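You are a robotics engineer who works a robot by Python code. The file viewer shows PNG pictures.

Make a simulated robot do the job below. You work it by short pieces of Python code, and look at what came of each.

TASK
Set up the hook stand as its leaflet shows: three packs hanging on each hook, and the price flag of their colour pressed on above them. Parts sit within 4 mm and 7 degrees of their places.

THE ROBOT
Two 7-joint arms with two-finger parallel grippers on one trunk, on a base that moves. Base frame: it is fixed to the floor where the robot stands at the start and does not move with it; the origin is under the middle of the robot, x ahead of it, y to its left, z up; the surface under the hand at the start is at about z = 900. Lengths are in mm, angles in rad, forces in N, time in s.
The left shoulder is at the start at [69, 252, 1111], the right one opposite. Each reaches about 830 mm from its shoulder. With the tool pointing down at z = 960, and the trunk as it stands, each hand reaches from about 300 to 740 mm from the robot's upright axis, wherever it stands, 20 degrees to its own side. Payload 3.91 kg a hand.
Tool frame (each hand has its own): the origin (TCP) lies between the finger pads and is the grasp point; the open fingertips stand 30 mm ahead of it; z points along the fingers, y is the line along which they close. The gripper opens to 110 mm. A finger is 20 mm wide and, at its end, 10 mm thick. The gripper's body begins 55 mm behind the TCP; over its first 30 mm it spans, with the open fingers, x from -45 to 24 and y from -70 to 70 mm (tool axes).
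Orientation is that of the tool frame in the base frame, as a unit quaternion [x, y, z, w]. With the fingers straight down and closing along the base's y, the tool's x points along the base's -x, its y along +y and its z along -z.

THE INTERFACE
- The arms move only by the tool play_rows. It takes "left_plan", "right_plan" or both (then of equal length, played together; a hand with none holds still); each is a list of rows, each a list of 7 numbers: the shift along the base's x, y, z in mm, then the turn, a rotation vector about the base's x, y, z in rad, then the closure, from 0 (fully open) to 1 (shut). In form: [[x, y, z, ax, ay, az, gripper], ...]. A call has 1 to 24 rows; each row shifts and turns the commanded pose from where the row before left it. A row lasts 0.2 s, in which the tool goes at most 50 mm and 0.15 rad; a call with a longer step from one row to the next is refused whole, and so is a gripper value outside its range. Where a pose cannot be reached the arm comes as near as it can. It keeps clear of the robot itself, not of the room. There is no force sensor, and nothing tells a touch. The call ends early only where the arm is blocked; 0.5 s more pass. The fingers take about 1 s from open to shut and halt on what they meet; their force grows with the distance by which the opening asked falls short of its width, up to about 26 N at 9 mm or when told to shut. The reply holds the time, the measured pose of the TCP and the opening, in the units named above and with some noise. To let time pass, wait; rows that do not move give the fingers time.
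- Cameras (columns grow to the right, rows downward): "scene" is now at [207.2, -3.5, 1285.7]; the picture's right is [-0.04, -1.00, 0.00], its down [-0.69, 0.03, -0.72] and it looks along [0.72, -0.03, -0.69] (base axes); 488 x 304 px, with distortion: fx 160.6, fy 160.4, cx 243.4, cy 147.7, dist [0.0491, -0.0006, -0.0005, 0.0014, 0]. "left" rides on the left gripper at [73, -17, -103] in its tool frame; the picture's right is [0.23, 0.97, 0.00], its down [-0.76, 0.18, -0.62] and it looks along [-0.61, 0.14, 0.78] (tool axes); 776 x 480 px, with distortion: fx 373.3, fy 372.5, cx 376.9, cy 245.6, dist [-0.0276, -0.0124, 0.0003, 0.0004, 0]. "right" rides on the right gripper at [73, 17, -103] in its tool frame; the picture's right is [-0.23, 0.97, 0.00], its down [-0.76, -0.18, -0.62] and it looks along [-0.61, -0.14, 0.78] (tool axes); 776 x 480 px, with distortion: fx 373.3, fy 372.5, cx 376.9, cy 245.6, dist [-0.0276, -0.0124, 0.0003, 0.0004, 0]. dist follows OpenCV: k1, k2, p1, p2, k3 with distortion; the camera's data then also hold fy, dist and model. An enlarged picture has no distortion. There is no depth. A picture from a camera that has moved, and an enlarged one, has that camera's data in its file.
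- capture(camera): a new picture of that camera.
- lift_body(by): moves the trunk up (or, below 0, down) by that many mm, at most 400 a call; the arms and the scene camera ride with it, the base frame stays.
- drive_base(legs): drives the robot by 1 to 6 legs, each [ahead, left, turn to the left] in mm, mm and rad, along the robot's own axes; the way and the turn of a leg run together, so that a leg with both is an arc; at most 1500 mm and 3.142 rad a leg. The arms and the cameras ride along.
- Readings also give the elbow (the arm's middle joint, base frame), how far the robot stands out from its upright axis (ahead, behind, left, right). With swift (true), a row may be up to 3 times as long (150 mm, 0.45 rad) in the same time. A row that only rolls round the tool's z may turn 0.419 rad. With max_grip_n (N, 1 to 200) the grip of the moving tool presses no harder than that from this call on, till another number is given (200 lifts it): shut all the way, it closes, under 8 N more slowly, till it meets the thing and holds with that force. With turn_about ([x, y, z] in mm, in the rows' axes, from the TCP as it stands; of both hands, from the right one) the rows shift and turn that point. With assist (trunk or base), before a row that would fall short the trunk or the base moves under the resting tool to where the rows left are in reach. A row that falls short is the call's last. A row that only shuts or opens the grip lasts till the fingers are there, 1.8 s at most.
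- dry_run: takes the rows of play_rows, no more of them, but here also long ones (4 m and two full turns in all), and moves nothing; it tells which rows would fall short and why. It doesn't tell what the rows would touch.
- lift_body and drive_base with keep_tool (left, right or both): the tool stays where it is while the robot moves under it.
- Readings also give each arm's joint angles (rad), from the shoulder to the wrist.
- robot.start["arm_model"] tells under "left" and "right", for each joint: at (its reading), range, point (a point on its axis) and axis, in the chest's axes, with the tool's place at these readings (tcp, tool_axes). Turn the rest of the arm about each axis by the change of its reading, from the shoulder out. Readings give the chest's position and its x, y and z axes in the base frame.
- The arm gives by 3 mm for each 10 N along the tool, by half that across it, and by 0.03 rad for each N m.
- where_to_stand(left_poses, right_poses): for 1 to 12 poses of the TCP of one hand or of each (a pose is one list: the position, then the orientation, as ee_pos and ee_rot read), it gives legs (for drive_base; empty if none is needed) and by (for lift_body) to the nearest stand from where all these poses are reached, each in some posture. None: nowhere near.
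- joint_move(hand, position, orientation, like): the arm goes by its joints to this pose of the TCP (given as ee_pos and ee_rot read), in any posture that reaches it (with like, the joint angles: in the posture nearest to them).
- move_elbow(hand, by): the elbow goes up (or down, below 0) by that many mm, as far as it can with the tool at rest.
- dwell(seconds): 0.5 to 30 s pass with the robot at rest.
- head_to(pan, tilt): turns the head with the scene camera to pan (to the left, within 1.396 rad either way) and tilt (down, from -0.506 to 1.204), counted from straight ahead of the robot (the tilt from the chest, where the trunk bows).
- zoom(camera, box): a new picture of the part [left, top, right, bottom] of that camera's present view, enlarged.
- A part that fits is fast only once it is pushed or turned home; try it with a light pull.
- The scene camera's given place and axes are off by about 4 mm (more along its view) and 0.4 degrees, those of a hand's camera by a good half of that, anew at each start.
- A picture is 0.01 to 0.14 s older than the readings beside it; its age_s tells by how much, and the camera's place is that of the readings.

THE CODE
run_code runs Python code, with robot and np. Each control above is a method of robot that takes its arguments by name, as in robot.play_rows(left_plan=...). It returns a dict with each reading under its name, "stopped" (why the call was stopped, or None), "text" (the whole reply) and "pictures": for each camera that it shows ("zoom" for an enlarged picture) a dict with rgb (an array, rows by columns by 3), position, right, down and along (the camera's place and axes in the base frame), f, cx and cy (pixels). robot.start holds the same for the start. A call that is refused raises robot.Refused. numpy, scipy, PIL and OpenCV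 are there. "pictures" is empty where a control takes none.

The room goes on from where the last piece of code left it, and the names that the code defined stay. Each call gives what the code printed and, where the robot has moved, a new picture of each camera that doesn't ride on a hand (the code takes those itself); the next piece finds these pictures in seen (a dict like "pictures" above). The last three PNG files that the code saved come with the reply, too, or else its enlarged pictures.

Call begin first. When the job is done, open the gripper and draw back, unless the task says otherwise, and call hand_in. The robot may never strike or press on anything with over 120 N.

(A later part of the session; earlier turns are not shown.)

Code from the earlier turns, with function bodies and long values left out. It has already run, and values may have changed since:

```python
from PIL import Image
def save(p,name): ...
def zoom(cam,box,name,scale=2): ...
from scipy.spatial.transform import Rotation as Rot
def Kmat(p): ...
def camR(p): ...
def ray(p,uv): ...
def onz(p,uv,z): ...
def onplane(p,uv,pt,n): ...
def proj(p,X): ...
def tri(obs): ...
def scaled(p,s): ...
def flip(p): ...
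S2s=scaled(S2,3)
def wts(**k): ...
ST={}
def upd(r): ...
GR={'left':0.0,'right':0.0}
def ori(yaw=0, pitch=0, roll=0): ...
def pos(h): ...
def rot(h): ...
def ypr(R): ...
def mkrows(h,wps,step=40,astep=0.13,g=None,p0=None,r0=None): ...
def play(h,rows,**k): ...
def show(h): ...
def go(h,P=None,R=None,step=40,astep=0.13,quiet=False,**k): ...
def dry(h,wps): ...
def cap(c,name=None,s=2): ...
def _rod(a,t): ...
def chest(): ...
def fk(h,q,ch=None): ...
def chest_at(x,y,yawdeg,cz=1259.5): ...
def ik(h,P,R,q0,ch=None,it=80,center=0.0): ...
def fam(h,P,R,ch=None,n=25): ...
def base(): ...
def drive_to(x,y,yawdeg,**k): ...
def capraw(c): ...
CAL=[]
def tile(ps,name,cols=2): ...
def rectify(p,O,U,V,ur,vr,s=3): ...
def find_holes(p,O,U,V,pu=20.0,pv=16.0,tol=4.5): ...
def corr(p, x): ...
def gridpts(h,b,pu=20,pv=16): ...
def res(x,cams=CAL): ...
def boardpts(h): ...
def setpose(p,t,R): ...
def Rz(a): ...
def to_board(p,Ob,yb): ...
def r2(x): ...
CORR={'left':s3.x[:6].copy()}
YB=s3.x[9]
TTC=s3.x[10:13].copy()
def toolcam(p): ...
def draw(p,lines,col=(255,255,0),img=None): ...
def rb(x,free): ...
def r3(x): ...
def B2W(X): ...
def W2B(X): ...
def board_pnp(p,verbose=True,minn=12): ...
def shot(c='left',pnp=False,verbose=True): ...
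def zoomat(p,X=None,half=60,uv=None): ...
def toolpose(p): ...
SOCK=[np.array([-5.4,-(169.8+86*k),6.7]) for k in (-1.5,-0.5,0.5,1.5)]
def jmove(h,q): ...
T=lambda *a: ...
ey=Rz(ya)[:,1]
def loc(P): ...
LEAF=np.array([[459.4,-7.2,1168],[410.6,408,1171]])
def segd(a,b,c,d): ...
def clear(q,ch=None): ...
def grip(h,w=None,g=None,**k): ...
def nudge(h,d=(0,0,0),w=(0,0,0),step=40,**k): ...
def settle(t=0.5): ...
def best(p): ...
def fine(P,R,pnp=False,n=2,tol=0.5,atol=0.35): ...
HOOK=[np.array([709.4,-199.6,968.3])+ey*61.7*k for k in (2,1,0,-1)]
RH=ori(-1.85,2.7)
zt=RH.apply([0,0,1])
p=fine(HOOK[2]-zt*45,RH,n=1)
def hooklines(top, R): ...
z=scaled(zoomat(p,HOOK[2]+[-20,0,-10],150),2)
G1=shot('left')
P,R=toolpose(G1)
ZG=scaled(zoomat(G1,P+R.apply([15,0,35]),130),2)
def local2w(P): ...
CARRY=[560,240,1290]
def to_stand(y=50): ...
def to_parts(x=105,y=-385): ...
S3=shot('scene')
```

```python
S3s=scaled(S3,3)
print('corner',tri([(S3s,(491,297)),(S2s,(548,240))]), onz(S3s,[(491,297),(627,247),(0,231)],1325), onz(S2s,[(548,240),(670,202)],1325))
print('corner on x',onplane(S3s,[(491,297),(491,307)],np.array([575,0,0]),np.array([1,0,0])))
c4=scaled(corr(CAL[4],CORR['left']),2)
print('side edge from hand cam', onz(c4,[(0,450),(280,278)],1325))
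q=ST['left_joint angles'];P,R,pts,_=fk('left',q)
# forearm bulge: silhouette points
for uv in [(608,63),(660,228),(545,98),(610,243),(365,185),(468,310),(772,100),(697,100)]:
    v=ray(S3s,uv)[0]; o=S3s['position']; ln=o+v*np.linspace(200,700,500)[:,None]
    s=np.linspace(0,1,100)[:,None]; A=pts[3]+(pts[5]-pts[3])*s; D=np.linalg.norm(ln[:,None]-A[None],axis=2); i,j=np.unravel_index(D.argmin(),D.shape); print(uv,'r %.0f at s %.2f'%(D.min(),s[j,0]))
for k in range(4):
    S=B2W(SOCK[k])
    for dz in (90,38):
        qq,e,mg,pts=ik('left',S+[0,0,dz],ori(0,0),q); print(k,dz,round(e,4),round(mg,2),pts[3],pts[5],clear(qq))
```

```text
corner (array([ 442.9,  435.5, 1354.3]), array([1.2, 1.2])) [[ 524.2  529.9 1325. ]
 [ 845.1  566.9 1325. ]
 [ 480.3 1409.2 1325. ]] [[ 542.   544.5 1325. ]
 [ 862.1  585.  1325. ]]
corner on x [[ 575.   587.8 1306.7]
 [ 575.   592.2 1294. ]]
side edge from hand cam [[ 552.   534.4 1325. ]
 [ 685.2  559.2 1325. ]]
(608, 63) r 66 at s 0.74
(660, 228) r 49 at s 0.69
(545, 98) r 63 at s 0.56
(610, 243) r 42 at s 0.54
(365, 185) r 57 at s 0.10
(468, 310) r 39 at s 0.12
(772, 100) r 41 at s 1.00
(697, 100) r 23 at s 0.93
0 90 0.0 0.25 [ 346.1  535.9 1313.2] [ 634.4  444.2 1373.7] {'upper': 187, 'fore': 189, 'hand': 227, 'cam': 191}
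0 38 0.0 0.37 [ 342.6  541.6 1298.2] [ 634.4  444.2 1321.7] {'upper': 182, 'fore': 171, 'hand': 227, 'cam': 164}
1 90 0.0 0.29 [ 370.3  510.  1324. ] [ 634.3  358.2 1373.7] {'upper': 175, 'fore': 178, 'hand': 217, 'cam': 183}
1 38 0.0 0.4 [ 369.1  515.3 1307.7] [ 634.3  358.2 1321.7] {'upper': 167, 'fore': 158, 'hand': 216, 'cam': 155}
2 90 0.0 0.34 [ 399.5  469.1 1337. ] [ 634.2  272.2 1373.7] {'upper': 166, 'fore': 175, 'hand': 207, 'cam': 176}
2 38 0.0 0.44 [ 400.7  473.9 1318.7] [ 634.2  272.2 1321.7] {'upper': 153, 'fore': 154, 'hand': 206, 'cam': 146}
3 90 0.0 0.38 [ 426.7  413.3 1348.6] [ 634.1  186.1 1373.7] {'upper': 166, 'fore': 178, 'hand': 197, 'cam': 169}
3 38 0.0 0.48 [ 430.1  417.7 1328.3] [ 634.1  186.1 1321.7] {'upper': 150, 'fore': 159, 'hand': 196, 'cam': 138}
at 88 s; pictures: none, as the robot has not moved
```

```python
def shelfd(a,b):
    s=np.linspace(0,1,40)[:,None]; A=a+(b-a)*s-np.array([533,538,0])
    u=A@np.array([.993,.113,0]); v=A@np.array([-.113,.993,0]); z=A[:,2]
    return np.sqrt(np.minimum(u,0)**2+np.minimum(v,0)**2+np.maximum(1295-z,0)**2).min()
def clear(q,ch=None):
    P,R,pts,_=fk('left',q,ch); cam=P+R@TTC
    return dict(upper=round(segd(pts[1],pts[3],*LEAF)),fore=round(segd(pts[3],pts[5],*LEAF)),cam=round(segd(cam,cam,*LEAF)),shelf=round(min(shelfd(pts[3],pts[5]),shelfd(pts[5],P))))
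for b in [(65,-80),(70,-120),(75,-150)]:
    ch=chest_at(*b,-20); print(b)
    for k in (0,1,3):
        for dx,dz in ((0,100),(0,10),(-85,10)):
            qq,e,mg,pts=ik('left',B2W(SOCK[k])+[dx,0,dz],ori(0,0),q,ch); print('  ',k,dx,dz,round(e,4),round(mg,2),pts[3],clear(qq,ch))
```

```text
(65, -80)
   0 0 100 0.0 0.14 [ 338.9  430.7 1295.6] {'upper': 145, 'fore': 142, 'cam': 197, 'shelf': 98}
   0 0 10 0.0 0.37 [ 326.6  440.5 1272.3] {'upper': 136, 'fore': 112, 'cam': 155, 'shelf': 95}
   0 -85 10 0.0 0.21 [ 249.   472.4 1228.9] {'upper': 183, 'fore': 104, 'cam': 77, 'shelf': 92}
   1 0 100 0.0 0.16 [ 345.6  425.9 1298.2] {'upper': 144, 'fore': 141, 'cam': 190, 'shelf': 152}
   1 0 10 0.0 0.38 [ 335.9  434.7 1275.7] {'upper': 131, 'fore': 109, 'cam': 145, 'shelf': 149}
   1 -85 10 0.0 0.26 [ 265.9  468.  1240.4] {'upper': 171, 'fore': 95, 'cam': 68, 'shelf': 162}
   3 0 100 0.0 0.26 [ 397.5  375.5 1325.4] {'upper': 154, 'fore': 156, 'cam': 177, 'shelf': 211}
   3 0 10 0.0 0.46 [ 396.6  383.2 1297.4] {'upper': 128, 'fore': 126, 'cam': 126, 'shelf': 206}
   3 -85 10 0.0 0.41 [ 351.9  423.3 1284.1] {'upper': 128, 'fore': 117, 'cam': 53, 'shelf': 213}
(70, -120)
   0 0 100 0.0 0.14 [ 343.3  391.  1296.2] {'upper': 143, 'fore': 140, 'cam': 197, 'shelf': 105}
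   0 0 10 0.0 0.37 [ 329.5  401.7 1271.6] {'upper': 129, 'fore': 106, 'cam': 155, 'shelf': 105}
   0 -85 10 0.0 0.2 [ 248.8  433.5 1224.7] {'upper': 172, 'fore': 94, 'cam': 77, 'shelf': 94}
   1 0 100 0.0 0.14 [ 341.3  392.7 1293.2] {'upper': 141, 'fore': 138, 'cam': 190, 'shelf': 167}
   1 0 10 0.0 0.37 [ 329.6  401.7 1271.2] {'upper': 129, 'fore': 106, 'cam': 145, 'shelf': 164}
   1 -85 10 0.0 0.22 [ 256.3  432.  1230.9] {'upper': 167, 'fore': 91, 'cam': 68, 'shelf': 171}
   3 0 100 0.0 0.23 [ 384.8  355.3 1316.8] {'upper': 150, 'fore': 150, 'cam': 177, 'shelf': 234}
   3 0 10 0.0 0.44 [ 381.4  363.3 1290.8] {'upper': 125, 'fore': 121, 'cam': 126, 'shelf': 230}
   3 -85 10 0.0 0.37 [ 329.4  401.8 1271.7] {'upper': 129, 'fore': 110, 'cam': 53, 'shelf': 241}
(75, -150)
   0 0 100 0.0 0.14 [ 350.2  359.5 1298.3] {'upper': 143, 'fore': 141, 'cam': 197, 'shelf': 105}
   0 0 10 0.0 0.37 [ 335.3  371.2 1272.1] {'upper': 129, 'fore': 107, 'cam': 155, 'shelf': 105}
   0 -85 10 0.0 0.19 [ 251.8  403.8 1222.6] {'upper': 167, 'fore': 88, 'cam': 77, 'shelf': 95}
   1 0 100 0.0 0.12 [ 340.3  366.7 1290.1] {'upper': 141, 'fore': 137, 'cam': 190, 'shelf': 177}
   1 0 10 0.0 0.35 [ 327.3  375.9 1268.1] {'upper': 130, 'fore': 104, 'cam': 145, 'shelf': 174}
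   1 -85 10 0.0 0.2 [ 252.   403.9 1224.6] {'upper': 167, 'fore': 89, 'cam': 68, 'shelf': 176}
   3 0 100 0.0 0.21 [ 376.1  338.6 1309.8] {'upper': 146, 'fore': 146, 'cam': 177, 'shelf': 251}
   3 0 10 0.0 0.42 [ 370.7  346.7 1285.4] {'upper': 124, 'fore': 117, 'cam': 126, 'shelf': 248}
   3 -85 10 0.0 0.34 [ 313.6  383.  1261.5] {'upper': 134, 'fore': 105, 'cam': 53, 'shelf': 261}
at 88 s; pictures: none, as the robot has not moved
```

```python
CARRY=[560,300,1290]
def to_stand(x=65,y=-80):
    P=pos('left'); go('left',[P[0],P[1],max(P[2],1130)],None,quiet=True)
    go('left',local2w(CARRY),ori(0,0),quiet=True); drive_to(x,y,-20); upd(robot.head_to(pan=0.85,tilt=0.55)); show('left')
drive_to(65,-80,-20); upd(robot.head_to(pan=0.9,tilt=0.55))
RS=ori(np.degrees(YB),0)
S=B2W(SOCK[0])
go('left',[630,300,1210],RS); print(clear(ST['left_joint angles']))
go('left',[634,390,1190],RS); print(clear(ST['left_joint angles']))
```

```text
base [ 66.7 -81. ] yaw -20.2 t 89.7 out [497.0, 280.0, 582.0, 475.0]
left pos [ 629.6  299.4 1210.2] ypr [-0.   0.5 -0.1] gap 21.1 elbow [ 356.9  415.5 1310.2] q [2.21, 1.32, -1.8, 1.46, 1.67, -1.85, 0.5]
{'upper': 150, 'fore': 150, 'cam': 192, 'shelf': 182}
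left pos [ 634.7  390.8 1190.4] ypr [ 0.1 -0.  -0.2] gap 21.1 elbow [ 335.7  430.1 1298.8] q [2.22, 1.39, -1.84, 1.27, 1.59, -1.84, 0.22]
{'upper': 148, 'fore': 143, 'cam': 190, 'shelf': 132}
at 94 s; pictures: scene
```

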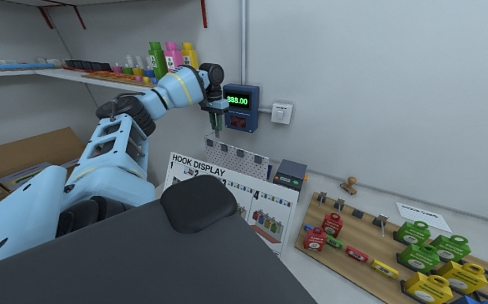

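```python
go('left',S+[0,0,90],RS); 
p=fine(S+[0,0,75],RS,pnp=True); P,R=best(p)
def socklines(k):
    c=SOCK[k]; return [B2W([c+[sx*a,sy*b,dz] for sx,sy in((1,1),(1,-1),(-1,-1),(-1,1),(1,1))]) for a,b,dz in ((5.4,14.4,0),(2.35,11.25,-2))]
z=scaled(zoomat(p,S+[0,0,20],90),2); im=draw(z,hooklines(P+R.apply([0,0,10]),R)); Image.fromarray(draw(z,socklines(0),(0,255,255),im)).save('z1.png'); ZA=z
s=shot('scene'); zs=zoomat(s,B2W([0,-100,-20]),48); zs,ok=board_pnp(zs); ZS=scaled(zs,3)
im=draw(ZS,hooklines(P+R.apply([0,0,10]),R)); Image.fromarray(draw(ZS,socklines(0),(0,255,255),im)).save('z2.png')
```

```text
left pos [ 633.6  444.9 1183.4] ypr [-0.  -0.1  0.2] gap 21.1 elbow [ 334.3  429.  1297.4] q [2.2, 1.4, -1.83, 1.12, 1.53, -1.83, 0.06]
fine: err [ 0.47 -0.12  0.36] ang [ 0.45 -0.2   0.13] pnp True clear {'upper': 145, 'fore': 137, 'cam': 182, 'shelf': 99}
pnp n 107 shift [ 1.19 -0.15 -1.64] rms 0.05
at 98 s; pictures: scene, z1.png, z2.png
```

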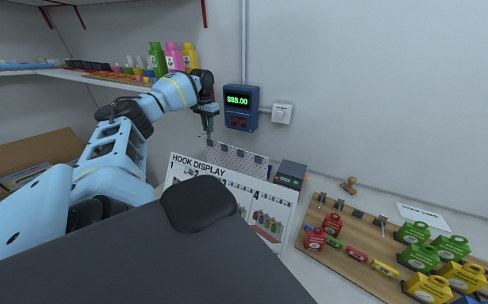

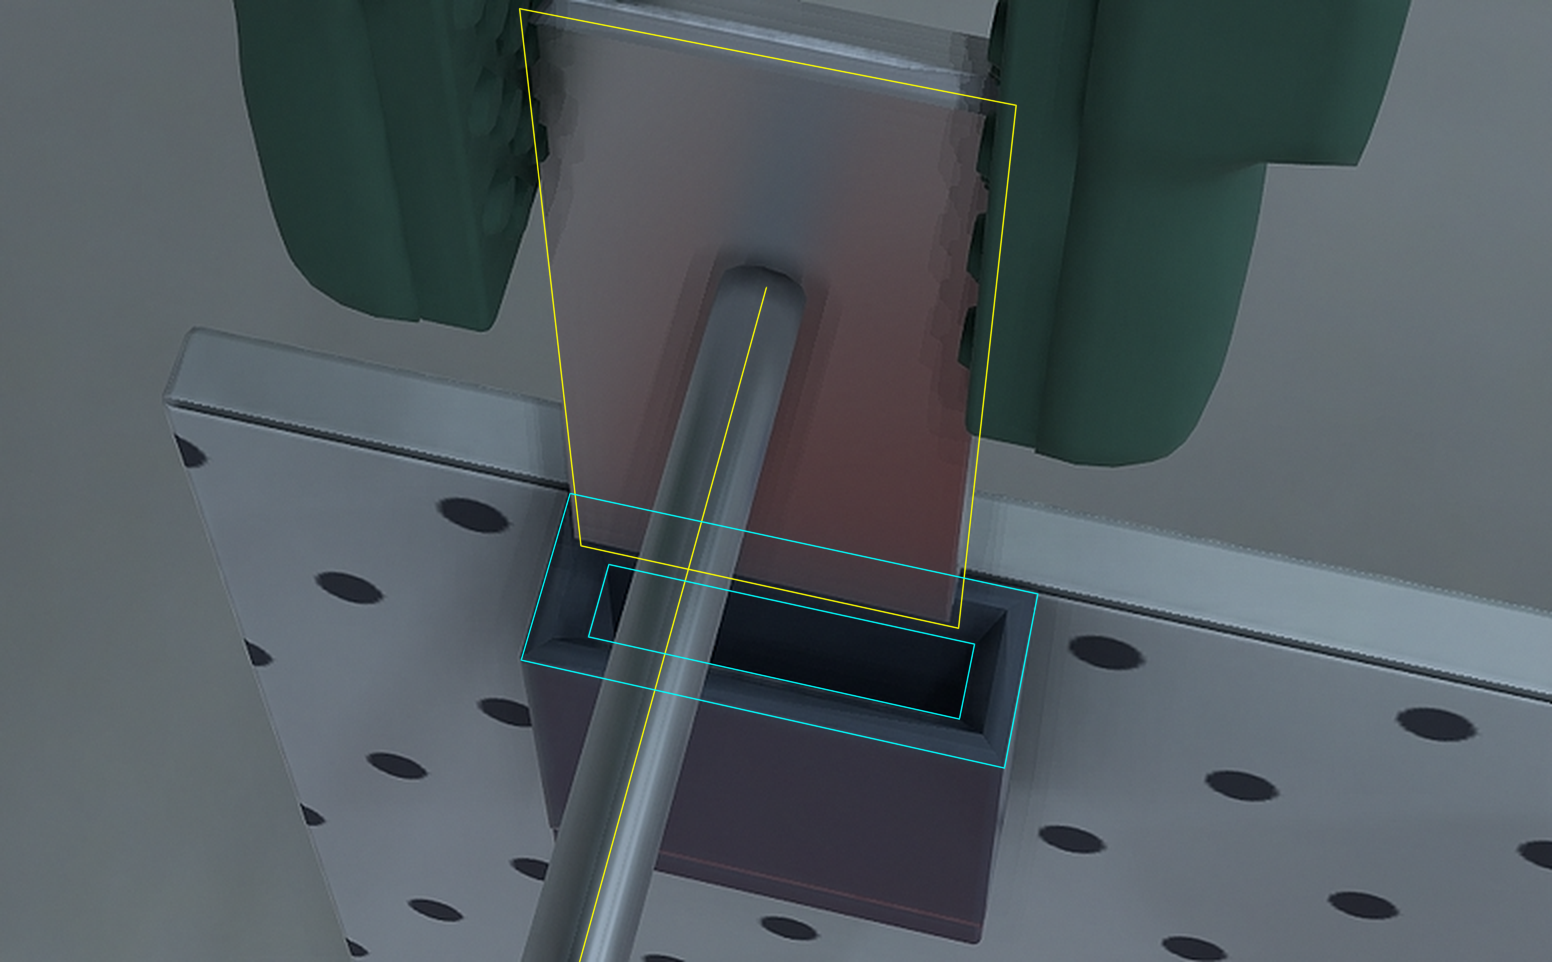

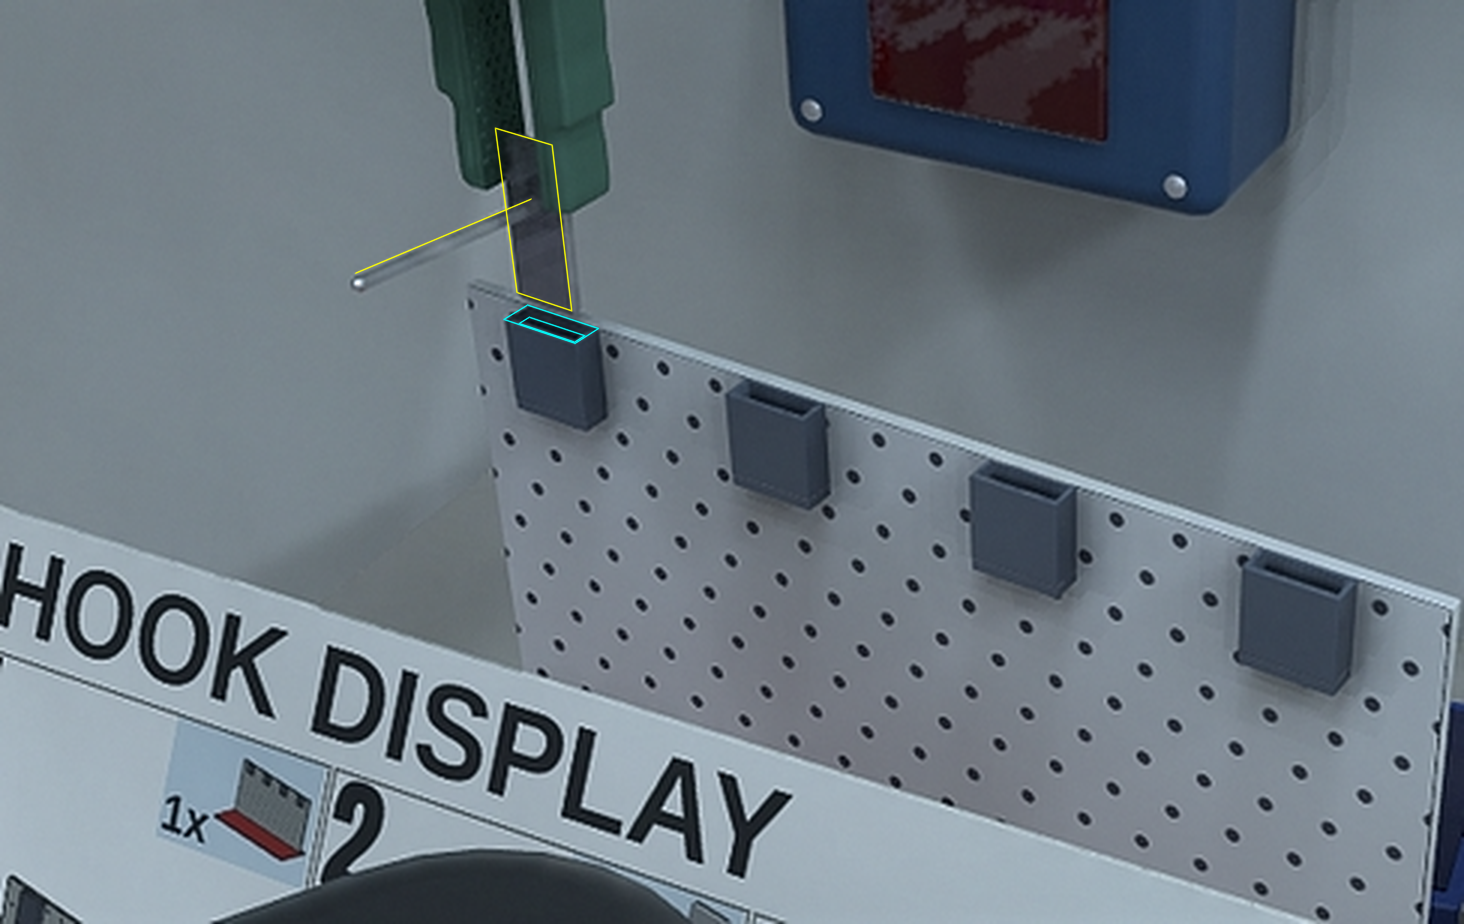

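```python
def crop(p,X=None,half=100,s=4,uv=None):
    u,v=proj(p,X)[0] if uv is None else uv
    hw,hh=(half,half) if np.isscalar(half) else half
    x0,y0=int(round(u-hw)),int(round(v-hh)); q=dict(p)
    q['rgb']=np.array(Image.fromarray(p['rgb']).crop((x0,y0,x0+2*hw,y0+2*hh))); q['cx']=p['cx']-x0; q['cy']=p['cy']-y0
    return scaled(q,s) if s>1 else q
def bright(im,g=1.0):
    im=im.astype(float); lo,hi=np.percentile(im,0.3),np.percentile(im,99.7); return (np.clip((im-lo*0.7)/(hi-lo*0.7),0,1)**g*255).astype('u1')
zs2=zoomat(zs|{'rgb':s['rgb'],'f':s['f'],'fy':s['fy'],'cx':s['cx'],'cy':s['cy'],'dist':s['dist']},S+[-20,0,20],24)
ZS2=scaled(zs2,3); Image.fromarray(bright(ZS2['rgb'])).save('z2.png'); print(zs2['f'])
```

```text
1643.5
at 98 s; pictures: z2.png
```

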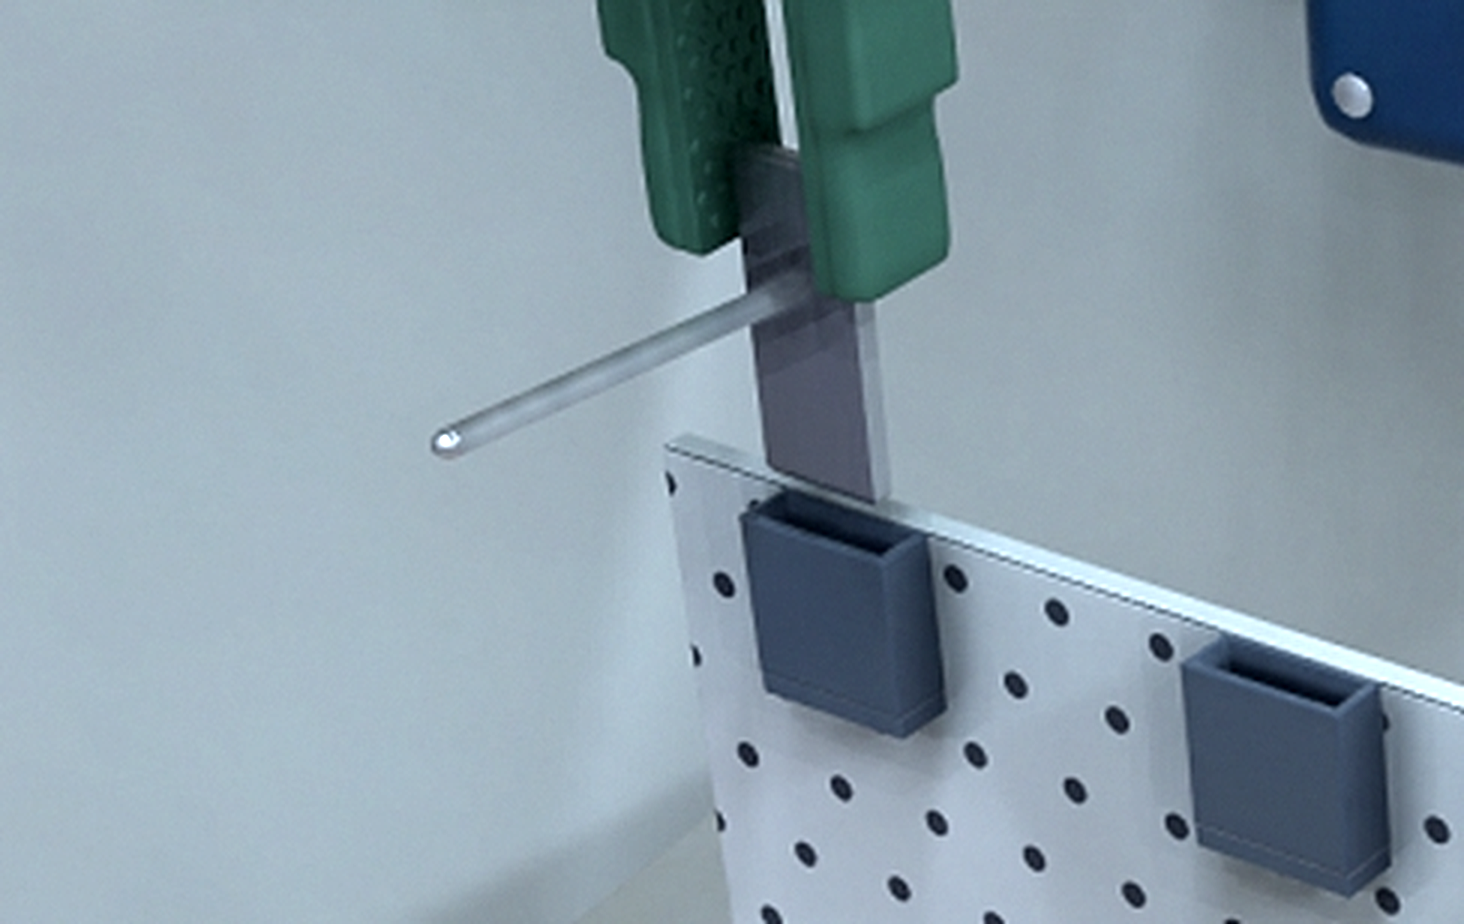

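```python
for n,a,b in [('bot FR',(948,621),(875,502)),('bot FL',(575,538),(768,464)),('top FL',(535,20),(737,157)),('sock FR',(1004,768),(894,560)),('root',(763,297),(803,281))]:
    X,e=tri([(ZA,a),(ZS2,b)]); print(n,W2B(X)-SOCK[0],e,'tool',R.inv().apply(X-P))
print('tip',R.inv().apply(onplane(ZS2,[(447,442)],P,R.apply([0,1,0]))[0]-P))
for uv,y in [((703,255),10.5),((862,303),-16)]: print('fingertip',R.inv().apply(onplane(ZS2,[uv],P+R.apply([0,y,0]),R.apply([0,1,0]))[0]-P))
X,e=tri([(ZA,(487,331)),(ZS2,(703,255))]); print(R.inv().apply(X-P),e)
```

```text
bot FR [-0.1 -9.9  6.3] [0. 0.] tool [  0.9 -10.3  69. ]
bot FL [ 0.  12.   6.6] [0.2 0.2] tool [ 0.7 11.6 68.9]
top FL [ 1.8 11.5 58. ] [0.1 0.1] tool [-1.3 11.5 17.5]
sock FR [ -4.2 -15.   -0.9] [1. 1.] tool [  4.9 -15.4  76.1]
root [-0.1  0.2 40.9] [0.7 0.7] tool [ 0.6  0.  34.5]
tip [72.   0.  28.4]
fingertip [ 9.1 10.5 29. ]
fingertip [  4.5 -16.   31.9]
[ 8.1 11.8 29.9] [0.2 0.2]
at 98 s; pictures: none, as the robot has not moved
```

```python
zs3,ok=board_pnp(zs2,minn=6); ZS3=scaled(zs3,3)
for n,a,b in [('bot FR',(948,621),(875,502)),('bot FL',(575,538),(768,464)),('sock FR',(1004,768),(888,559)),('sock FL',(521,660),(742,516)),('root',(763,297),(803,281))]:
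    X,e=tri([(ZA,a),(ZS3,b)]); print(n,W2B(X)-SOCK[0],e,'tool',R.inv().apply(X-P))
c=crop(ZS3,S+[0,0,5],(190,120),4); c['rgb']=bright(c['rgb'])
Image.fromarray(draw(c,socklines(0),(0,255,255),draw(c,hooklines(P+R.apply([-1.2,0.6,12]),R)))).save('z2.png')
```

```text
pnp n 8 shift [ 0.2   0.14 -0.05] rms 0.03
bot FR [-0.3 -9.9  6.7] [0. 0.] tool [  1.  -10.3  68.5]
bot FL [-0.2 12.   7. ] [0.2 0.2] tool [ 0.9 11.5 68.4]
sock FR [ -4.9 -14.8   0.1] [0.7 0.7] tool [  5.6 -15.2  75.1]
sock FL [-4.9 14.3 -0.6] [0.3 0.3] tool [ 5.6 13.9 76. ]
root [-0.3  0.1 41.3] [0.7 0.7] tool [ 0.9 -0.1 34.1]
at 98 s; pictures: z2.png
```

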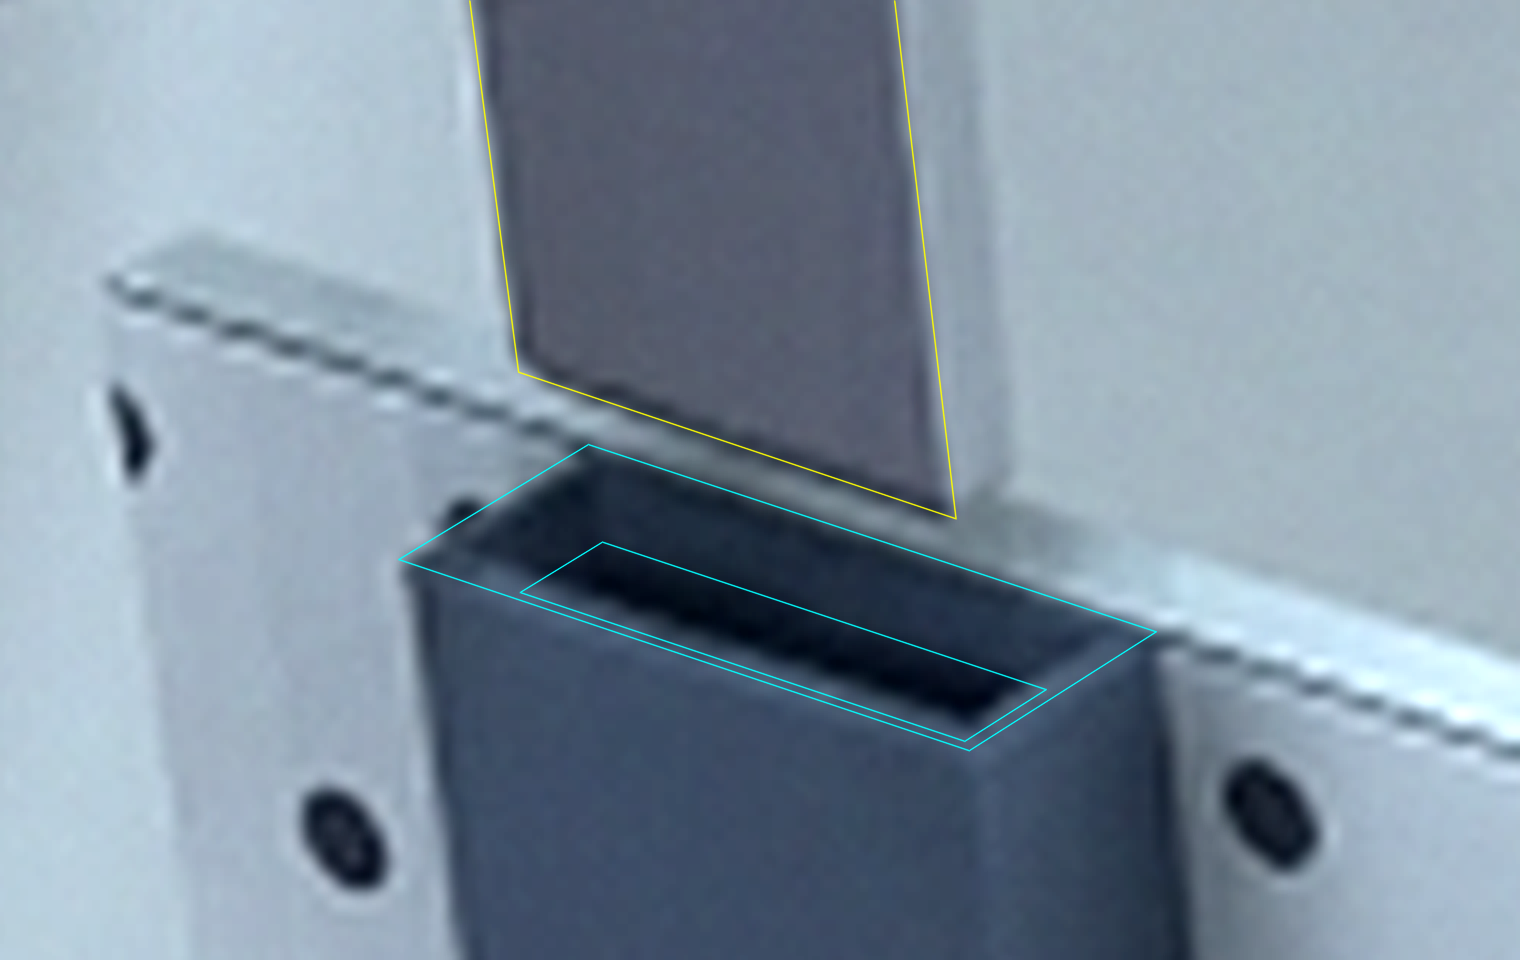

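```python
HB=np.array([-1.05,0.6,68.6])
def hookstate(k,p=None):
    p=shot('left',True,False) if p is None else p; P,R=best(p)
    with np.printoptions(precision=2): print('bottom rel socket',W2B(P+R.apply(HB))-SOCK[k],'ypr',ypr(R),'pnp',p['pnp'],'gap',ST['left_finger_gap'])
    return p
nudge('left',[-1.7,-0.9,-3]); settle(); p=hookstate(0)
P,R=best(p); d=W2B(P+R.apply(HB))-SOCK[0]
nudge('left',[-d[0],-d[1],0]); nudge('left',[0,0,-14],step=4); settle(); p=hookstate(0); P,R=best(p)
z=scaled(zoomat(p,S+[0,0,20],110),2); Image.fromarray(draw(z,hooklines(P+R.apply(HB-[0,0,57]),R))).save('z1.png')
```

```text
bottom rel socket [-0.02  0.06  3.54] ypr [0.06 0.16 0.46] pnp True gap 21.1
bottom rel socket [  0.04  -0.08 -11.38] ypr [0.06 0.18 0.45] pnp True gap 21.1
at 101 s; pictures: scene, z1.png
```

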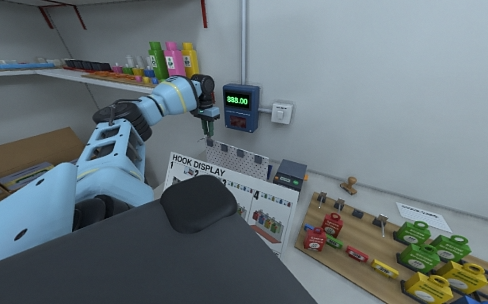

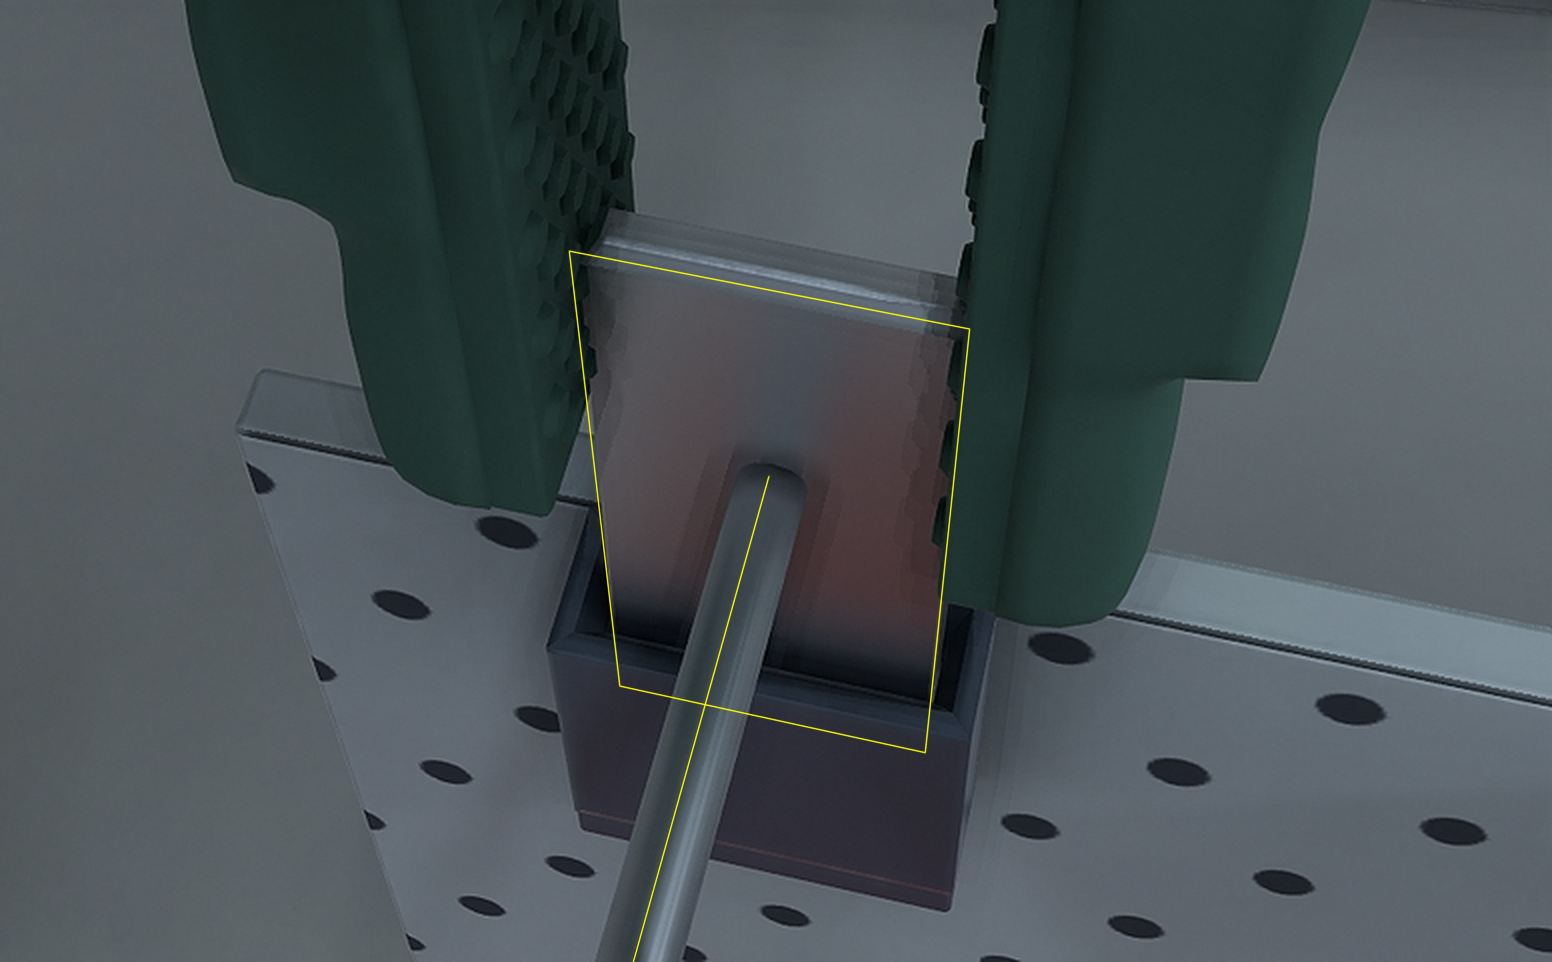

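```python
nudge('left',[0,0,-12],step=4); settle(); p=hookstate(0)
for i in range(5):
    nudge('left',[0,0,-2]); settle(); p=hookstate(0)
P,R=best(p)
z=scaled(zoomat(p,S+[0,0,10],110),2); Image.fromarray(draw(z,hooklines(P+R.apply(HB-[0,0,57]),R))).save('z1.png')
```

```text
bottom rel socket [  0.2   -0.06 -23.32] ypr [0.05 0.17 0.45] pnp True gap 21.1
bottom rel socket [  0.37  -0.02 -24.98] ypr [0.05 0.16 0.45] pnp True gap 21.1
bottom rel socket [  0.5    0.   -26.63] ypr [0.05 0.17 0.46] pnp True gap 21.1
bottom rel socket [  0.53  -0.03 -26.91] ypr [0.05 0.24 0.46] pnp True gap 21.1
bottom rel socket [  0.56  -0.04 -27.  ] ypr [0.05 0.33 0.48] pnp True gap 21.1
bottom rel socket [  0.56  -0.11 -27.06] ypr [0.1  0.3  0.33] pnp True gap 21.1
at 107 s; pictures: scene, z1.png
```

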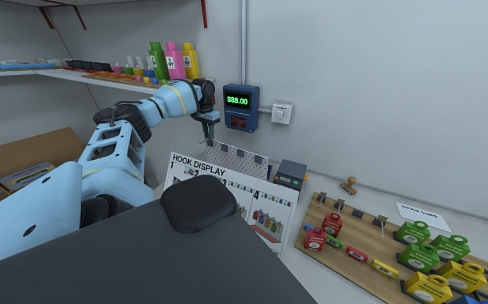

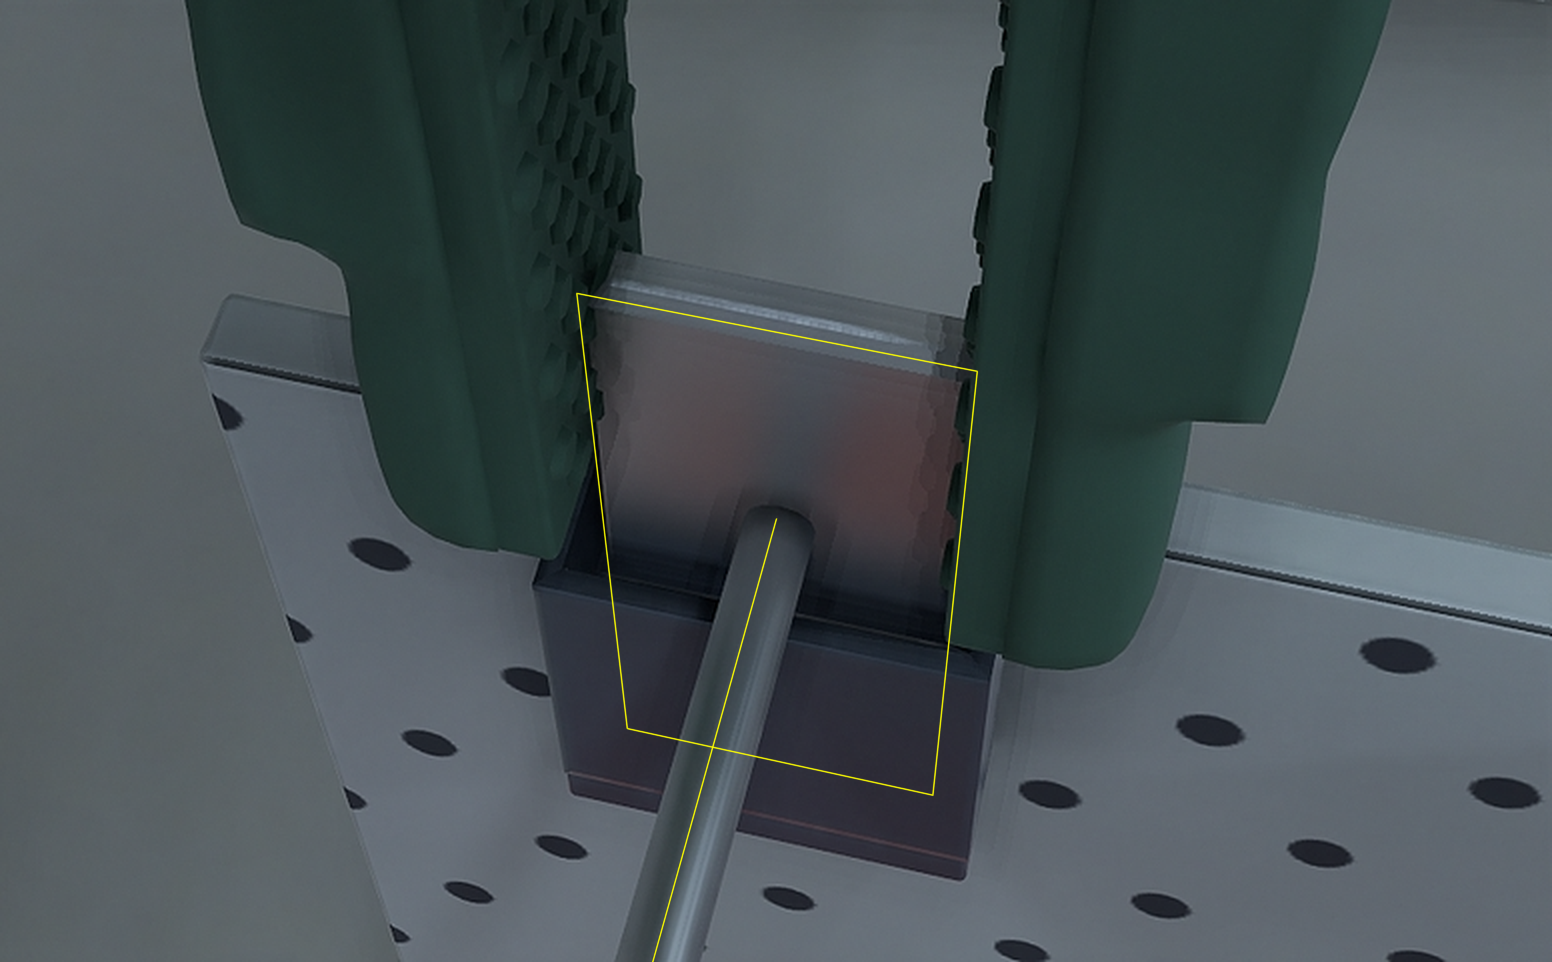

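```python
print('floor line',W2B(onplane(z,[(570,773),(966,860)],B2W([-10.7,0,0]),Rz(YB)[:,0]))-SOCK[0])
for d in (4,1.5,1,1,1):
    nudge('left',[0,0,d]); settle(); p=hookstate(0); print(pos('left'))
```

```text
floor line [[ -5.3  14.  -27.8]
 [ -5.3 -14.3 -27.6]]
bottom rel socket [  0.47  -0.08 -26.95] ypr [0.11 0.33 0.34] pnp True gap 21.1
[ 633.4  442.8 1135.1]
bottom rel socket [  0.19  -0.08 -26.84] ypr [0.06 0.03 0.22] pnp True gap 21.1
[ 633.5  443.  1135.2]
bottom rel socket [  0.27  -0.03 -25.85] ypr [0.06 0.01 0.23] pnp True gap 21.1
[ 634.   442.  1135.7]
bottom rel socket [  0.26  -0.03 -25.95] ypr [0.05 0.01 0.23] pnp True gap 21.1
[ 634.   442.  1135.6]
bottom rel socket [  0.27   0.01 -25.07] ypr [0.06 0.   0.22] pnp True gap 21.1
[ 633.8  443.7 1137. ]
at 112 s; pictures: scene
```

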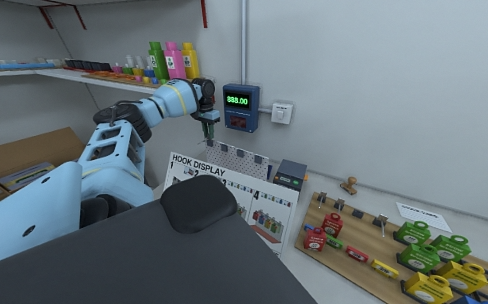

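```python
for d in (-6,-3,-3):
    nudge('left',[0,0,d],step=3); settle(); p=hookstate(0)
P,R=best(p)
z=scaled(zoomat(p,S+[0,0,10],110),2); Image.fromarray(draw(z,hooklines(P+R.apply(HB-[0,0,57]),R))).save('z1.png')
for d in (8,2,1.5):
    nudge('left',[0,0,d],step=4); settle(); p=hookstate(0)
```

```text
bottom rel socket [  0.48  -0.1  -27.05] ypr [0.07 0.16 0.24] pnp True gap 21.1
bottom rel socket [  0.44  -0.08 -27.07] ypr [0.08 0.46 0.4 ] pnp True gap 21.1
bottom rel socket [  0.44  -0.04 -27.14] ypr [0.08 0.45 0.43] pnp True gap 21.1
bottom rel socket [  0.5   -0.03 -27.03] ypr [0.05 0.17 0.23] pnp True gap 21.1
bottom rel socket [  0.02  -0.01 -26.55] ypr [0.06 0.16 0.3 ] pnp True gap 21.1
bottom rel socket [  0.05   0.07 -24.84] ypr [0.07 0.02 0.22] pnp True gap 21.1
at 118 s; pictures: scene, z1.png
```

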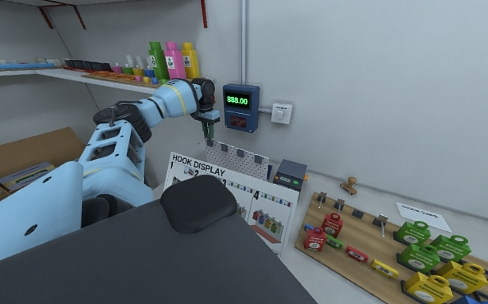

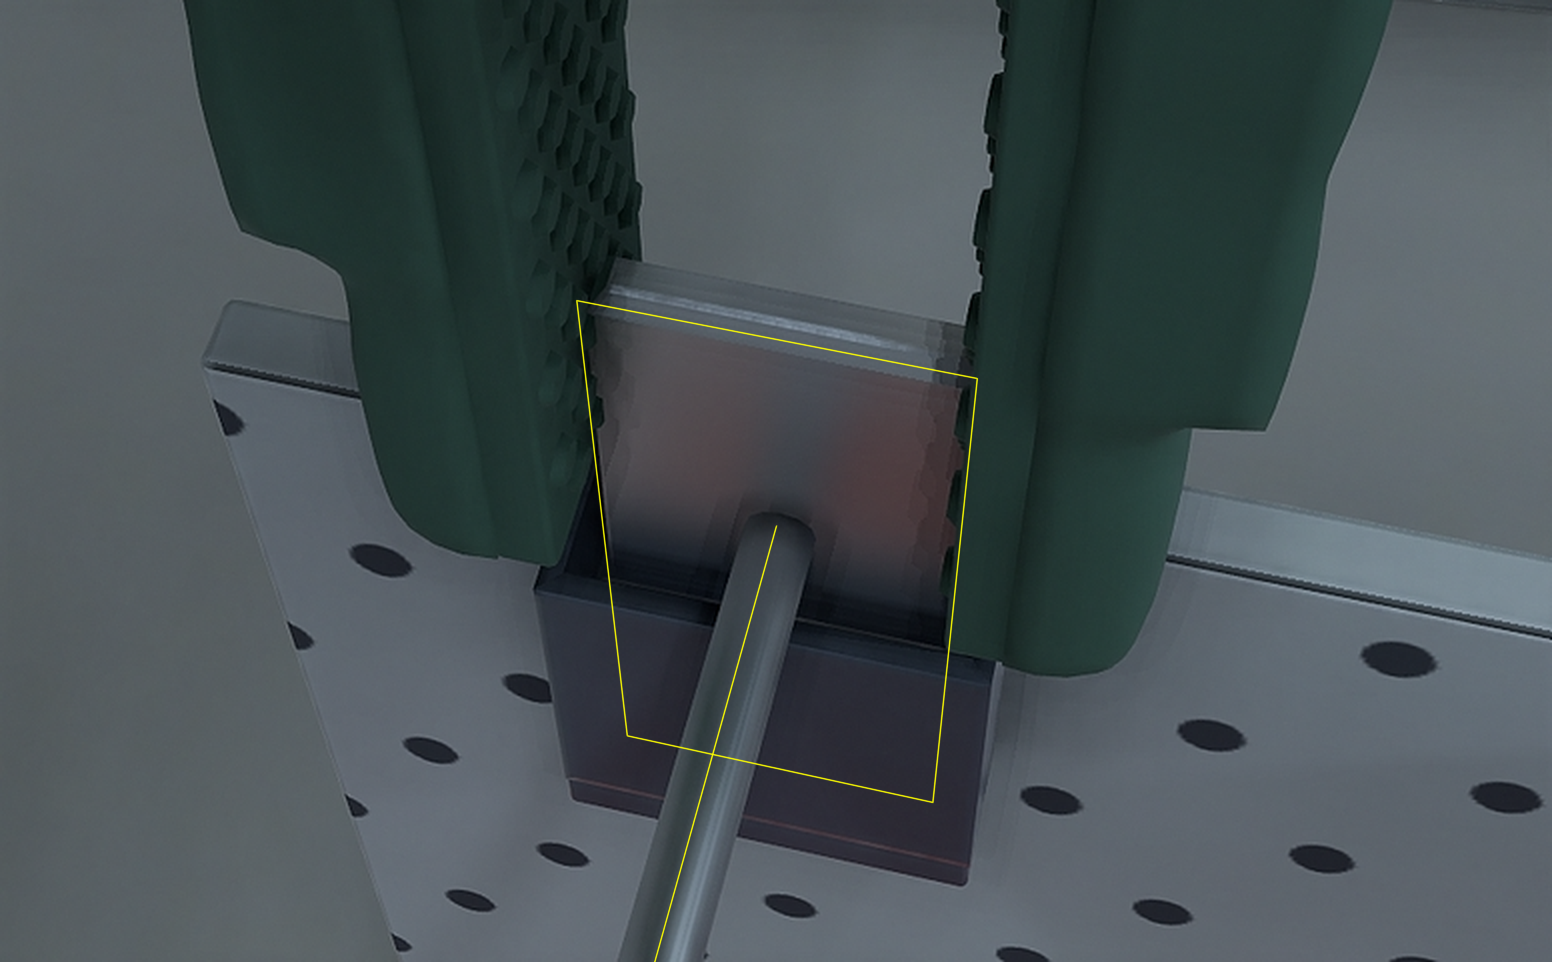

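```python
nudge('left',[0,0,-3.5]); settle(); hookstate(0)
grip('left',40); nudge('left',[0,0,45],step=15); go('left',[600,400,1190],RS); settle()
p=shot('left',True); 
def hookin(k): return hooklines(B2W(SOCK[k]+[0,0,-27+57]),RS)
z=scaled(zoomat(p,S+[-30,0,10],130),2); Image.fromarray(draw(z,hookin(0))).save('z1.png'); HZ1=z
```

```text
bottom rel socket [  0.18  -0.01 -26.98] ypr [0.06 0.08 0.26] pnp True gap 21.1
left pos [ 598.5  400.8 1189.8] ypr [ 0.1  0.1 -0.1] gap 39.8 elbow [ 308.4  447.1 1280.5] q [2.25, 1.51, -1.81, 1.43, 1.56, -1.89, 0.26]
pnp n 136 shift [ 0.05 -0.77 -0.76] rms 0.11
at 122 s; pictures: scene, z1.png
```

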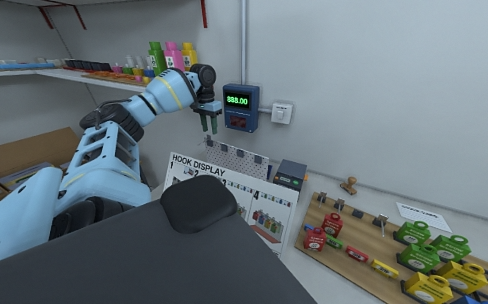

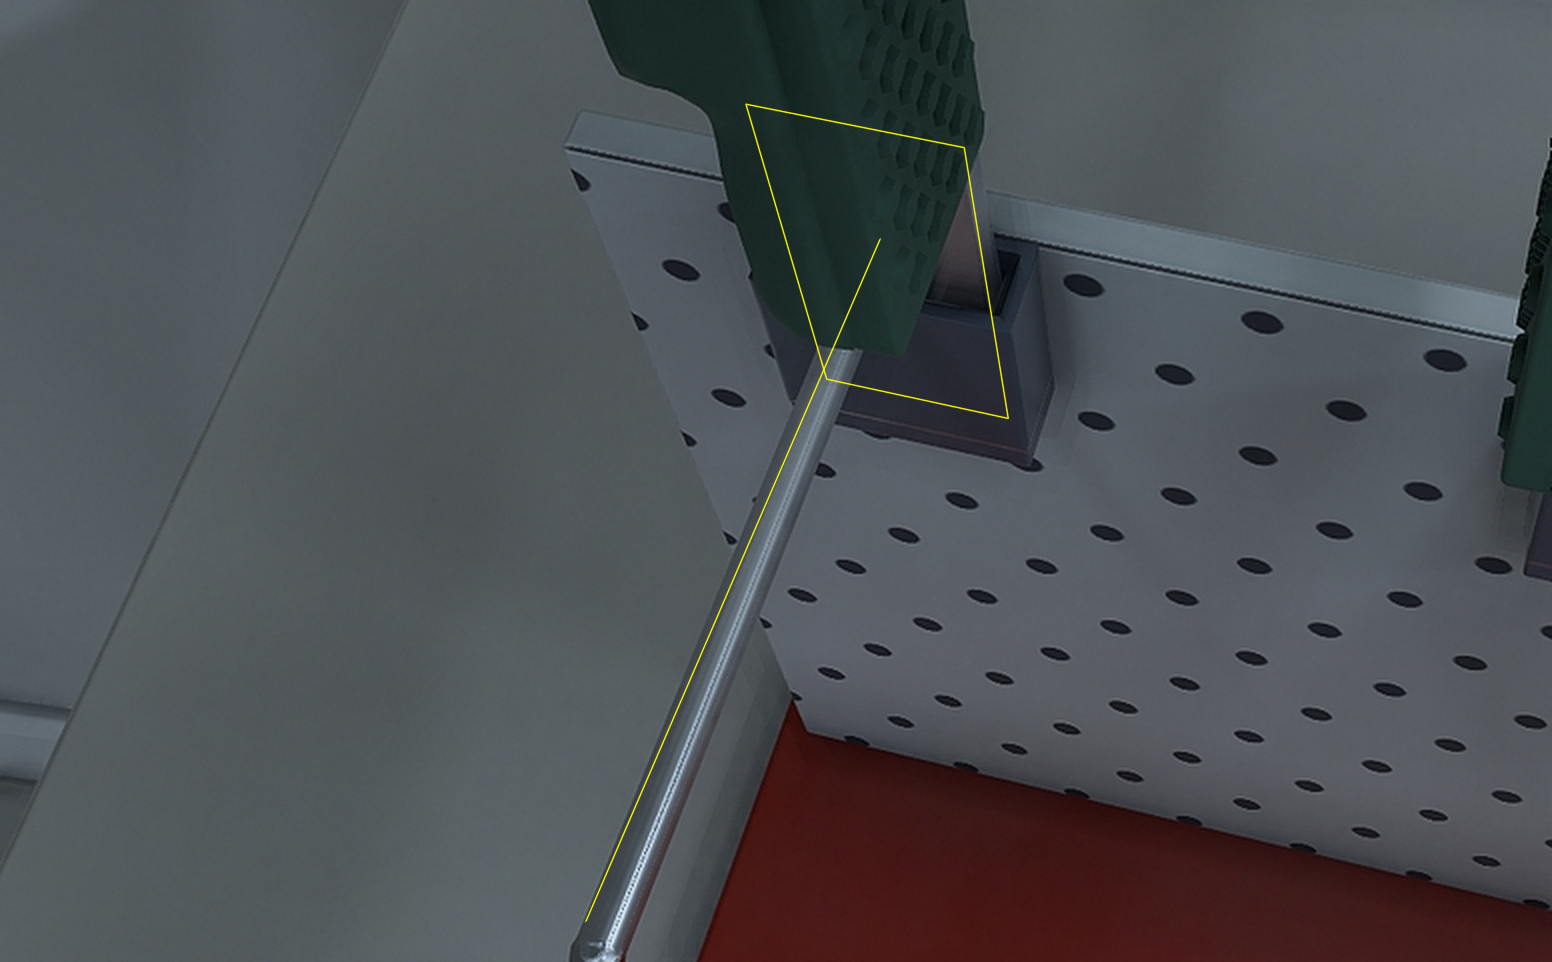

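```python
def hover_hook(i):
    go('left',HOOK[i]-zt*130,RH,quiet=True); print(clear(ST['left_joint angles']))
    go('left',HOOK[i]-zt*45+[1,0,0],RH,quiet=True)
    p=fine(HOOK[i]-zt*45+[1.5,0,-1],RH,n=1)
    z=scaled(zoomat(p,HOOK[i]+[-20,0,-10],150),2); Image.fromarray(draw(z,hooklines(HOOK[i]+[1,0,-1],RH))).save('z1.png'); show('left')
def take_hook():
    nudge('left',zt*35,step=15); settle(); print(clear(ST['left_joint angles']))
    grip('left',g=1); nudge('left',-zt*15,step=8); nudge('left',[0,0,45],step=15); settle(); show('left')
to_parts(105,-410)
hover_hook(3)
```

```text
base [ 106.9 -405.5] yaw -20.3 t 127.5 out [473.0, 280.0, 602.0, 474.0]
left pos [ 665.6 -110.1 1290.4] ypr [ 0.1 -0.1  0.1] gap 39.8 elbow [ 426.7   44.9 1356.7] q [2.28, 1.1, -1.77, 1.41, 1.79, -1.96, 0.68]
{'upper': 137, 'fore': 142, 'cam': 316, 'shelf': 566}
fine: err [ 0.16 -0.6  -0.29] ang [0.29 0.05 0.03] pnp None clear {'upper': 111, 'fore': 115, 'cam': 322, 'shelf': 575}
left pos [ 707.2 -261.6 1011.6] ypr [-1.8  2.6  0.4] gap 39.8 elbow [ 497.   -36.3 1271. ] q [1.81, 0.86, -1.89, 1.48, 1.61, -1.31, 0.93]
at 134 s; pictures: scene, z1.png
```

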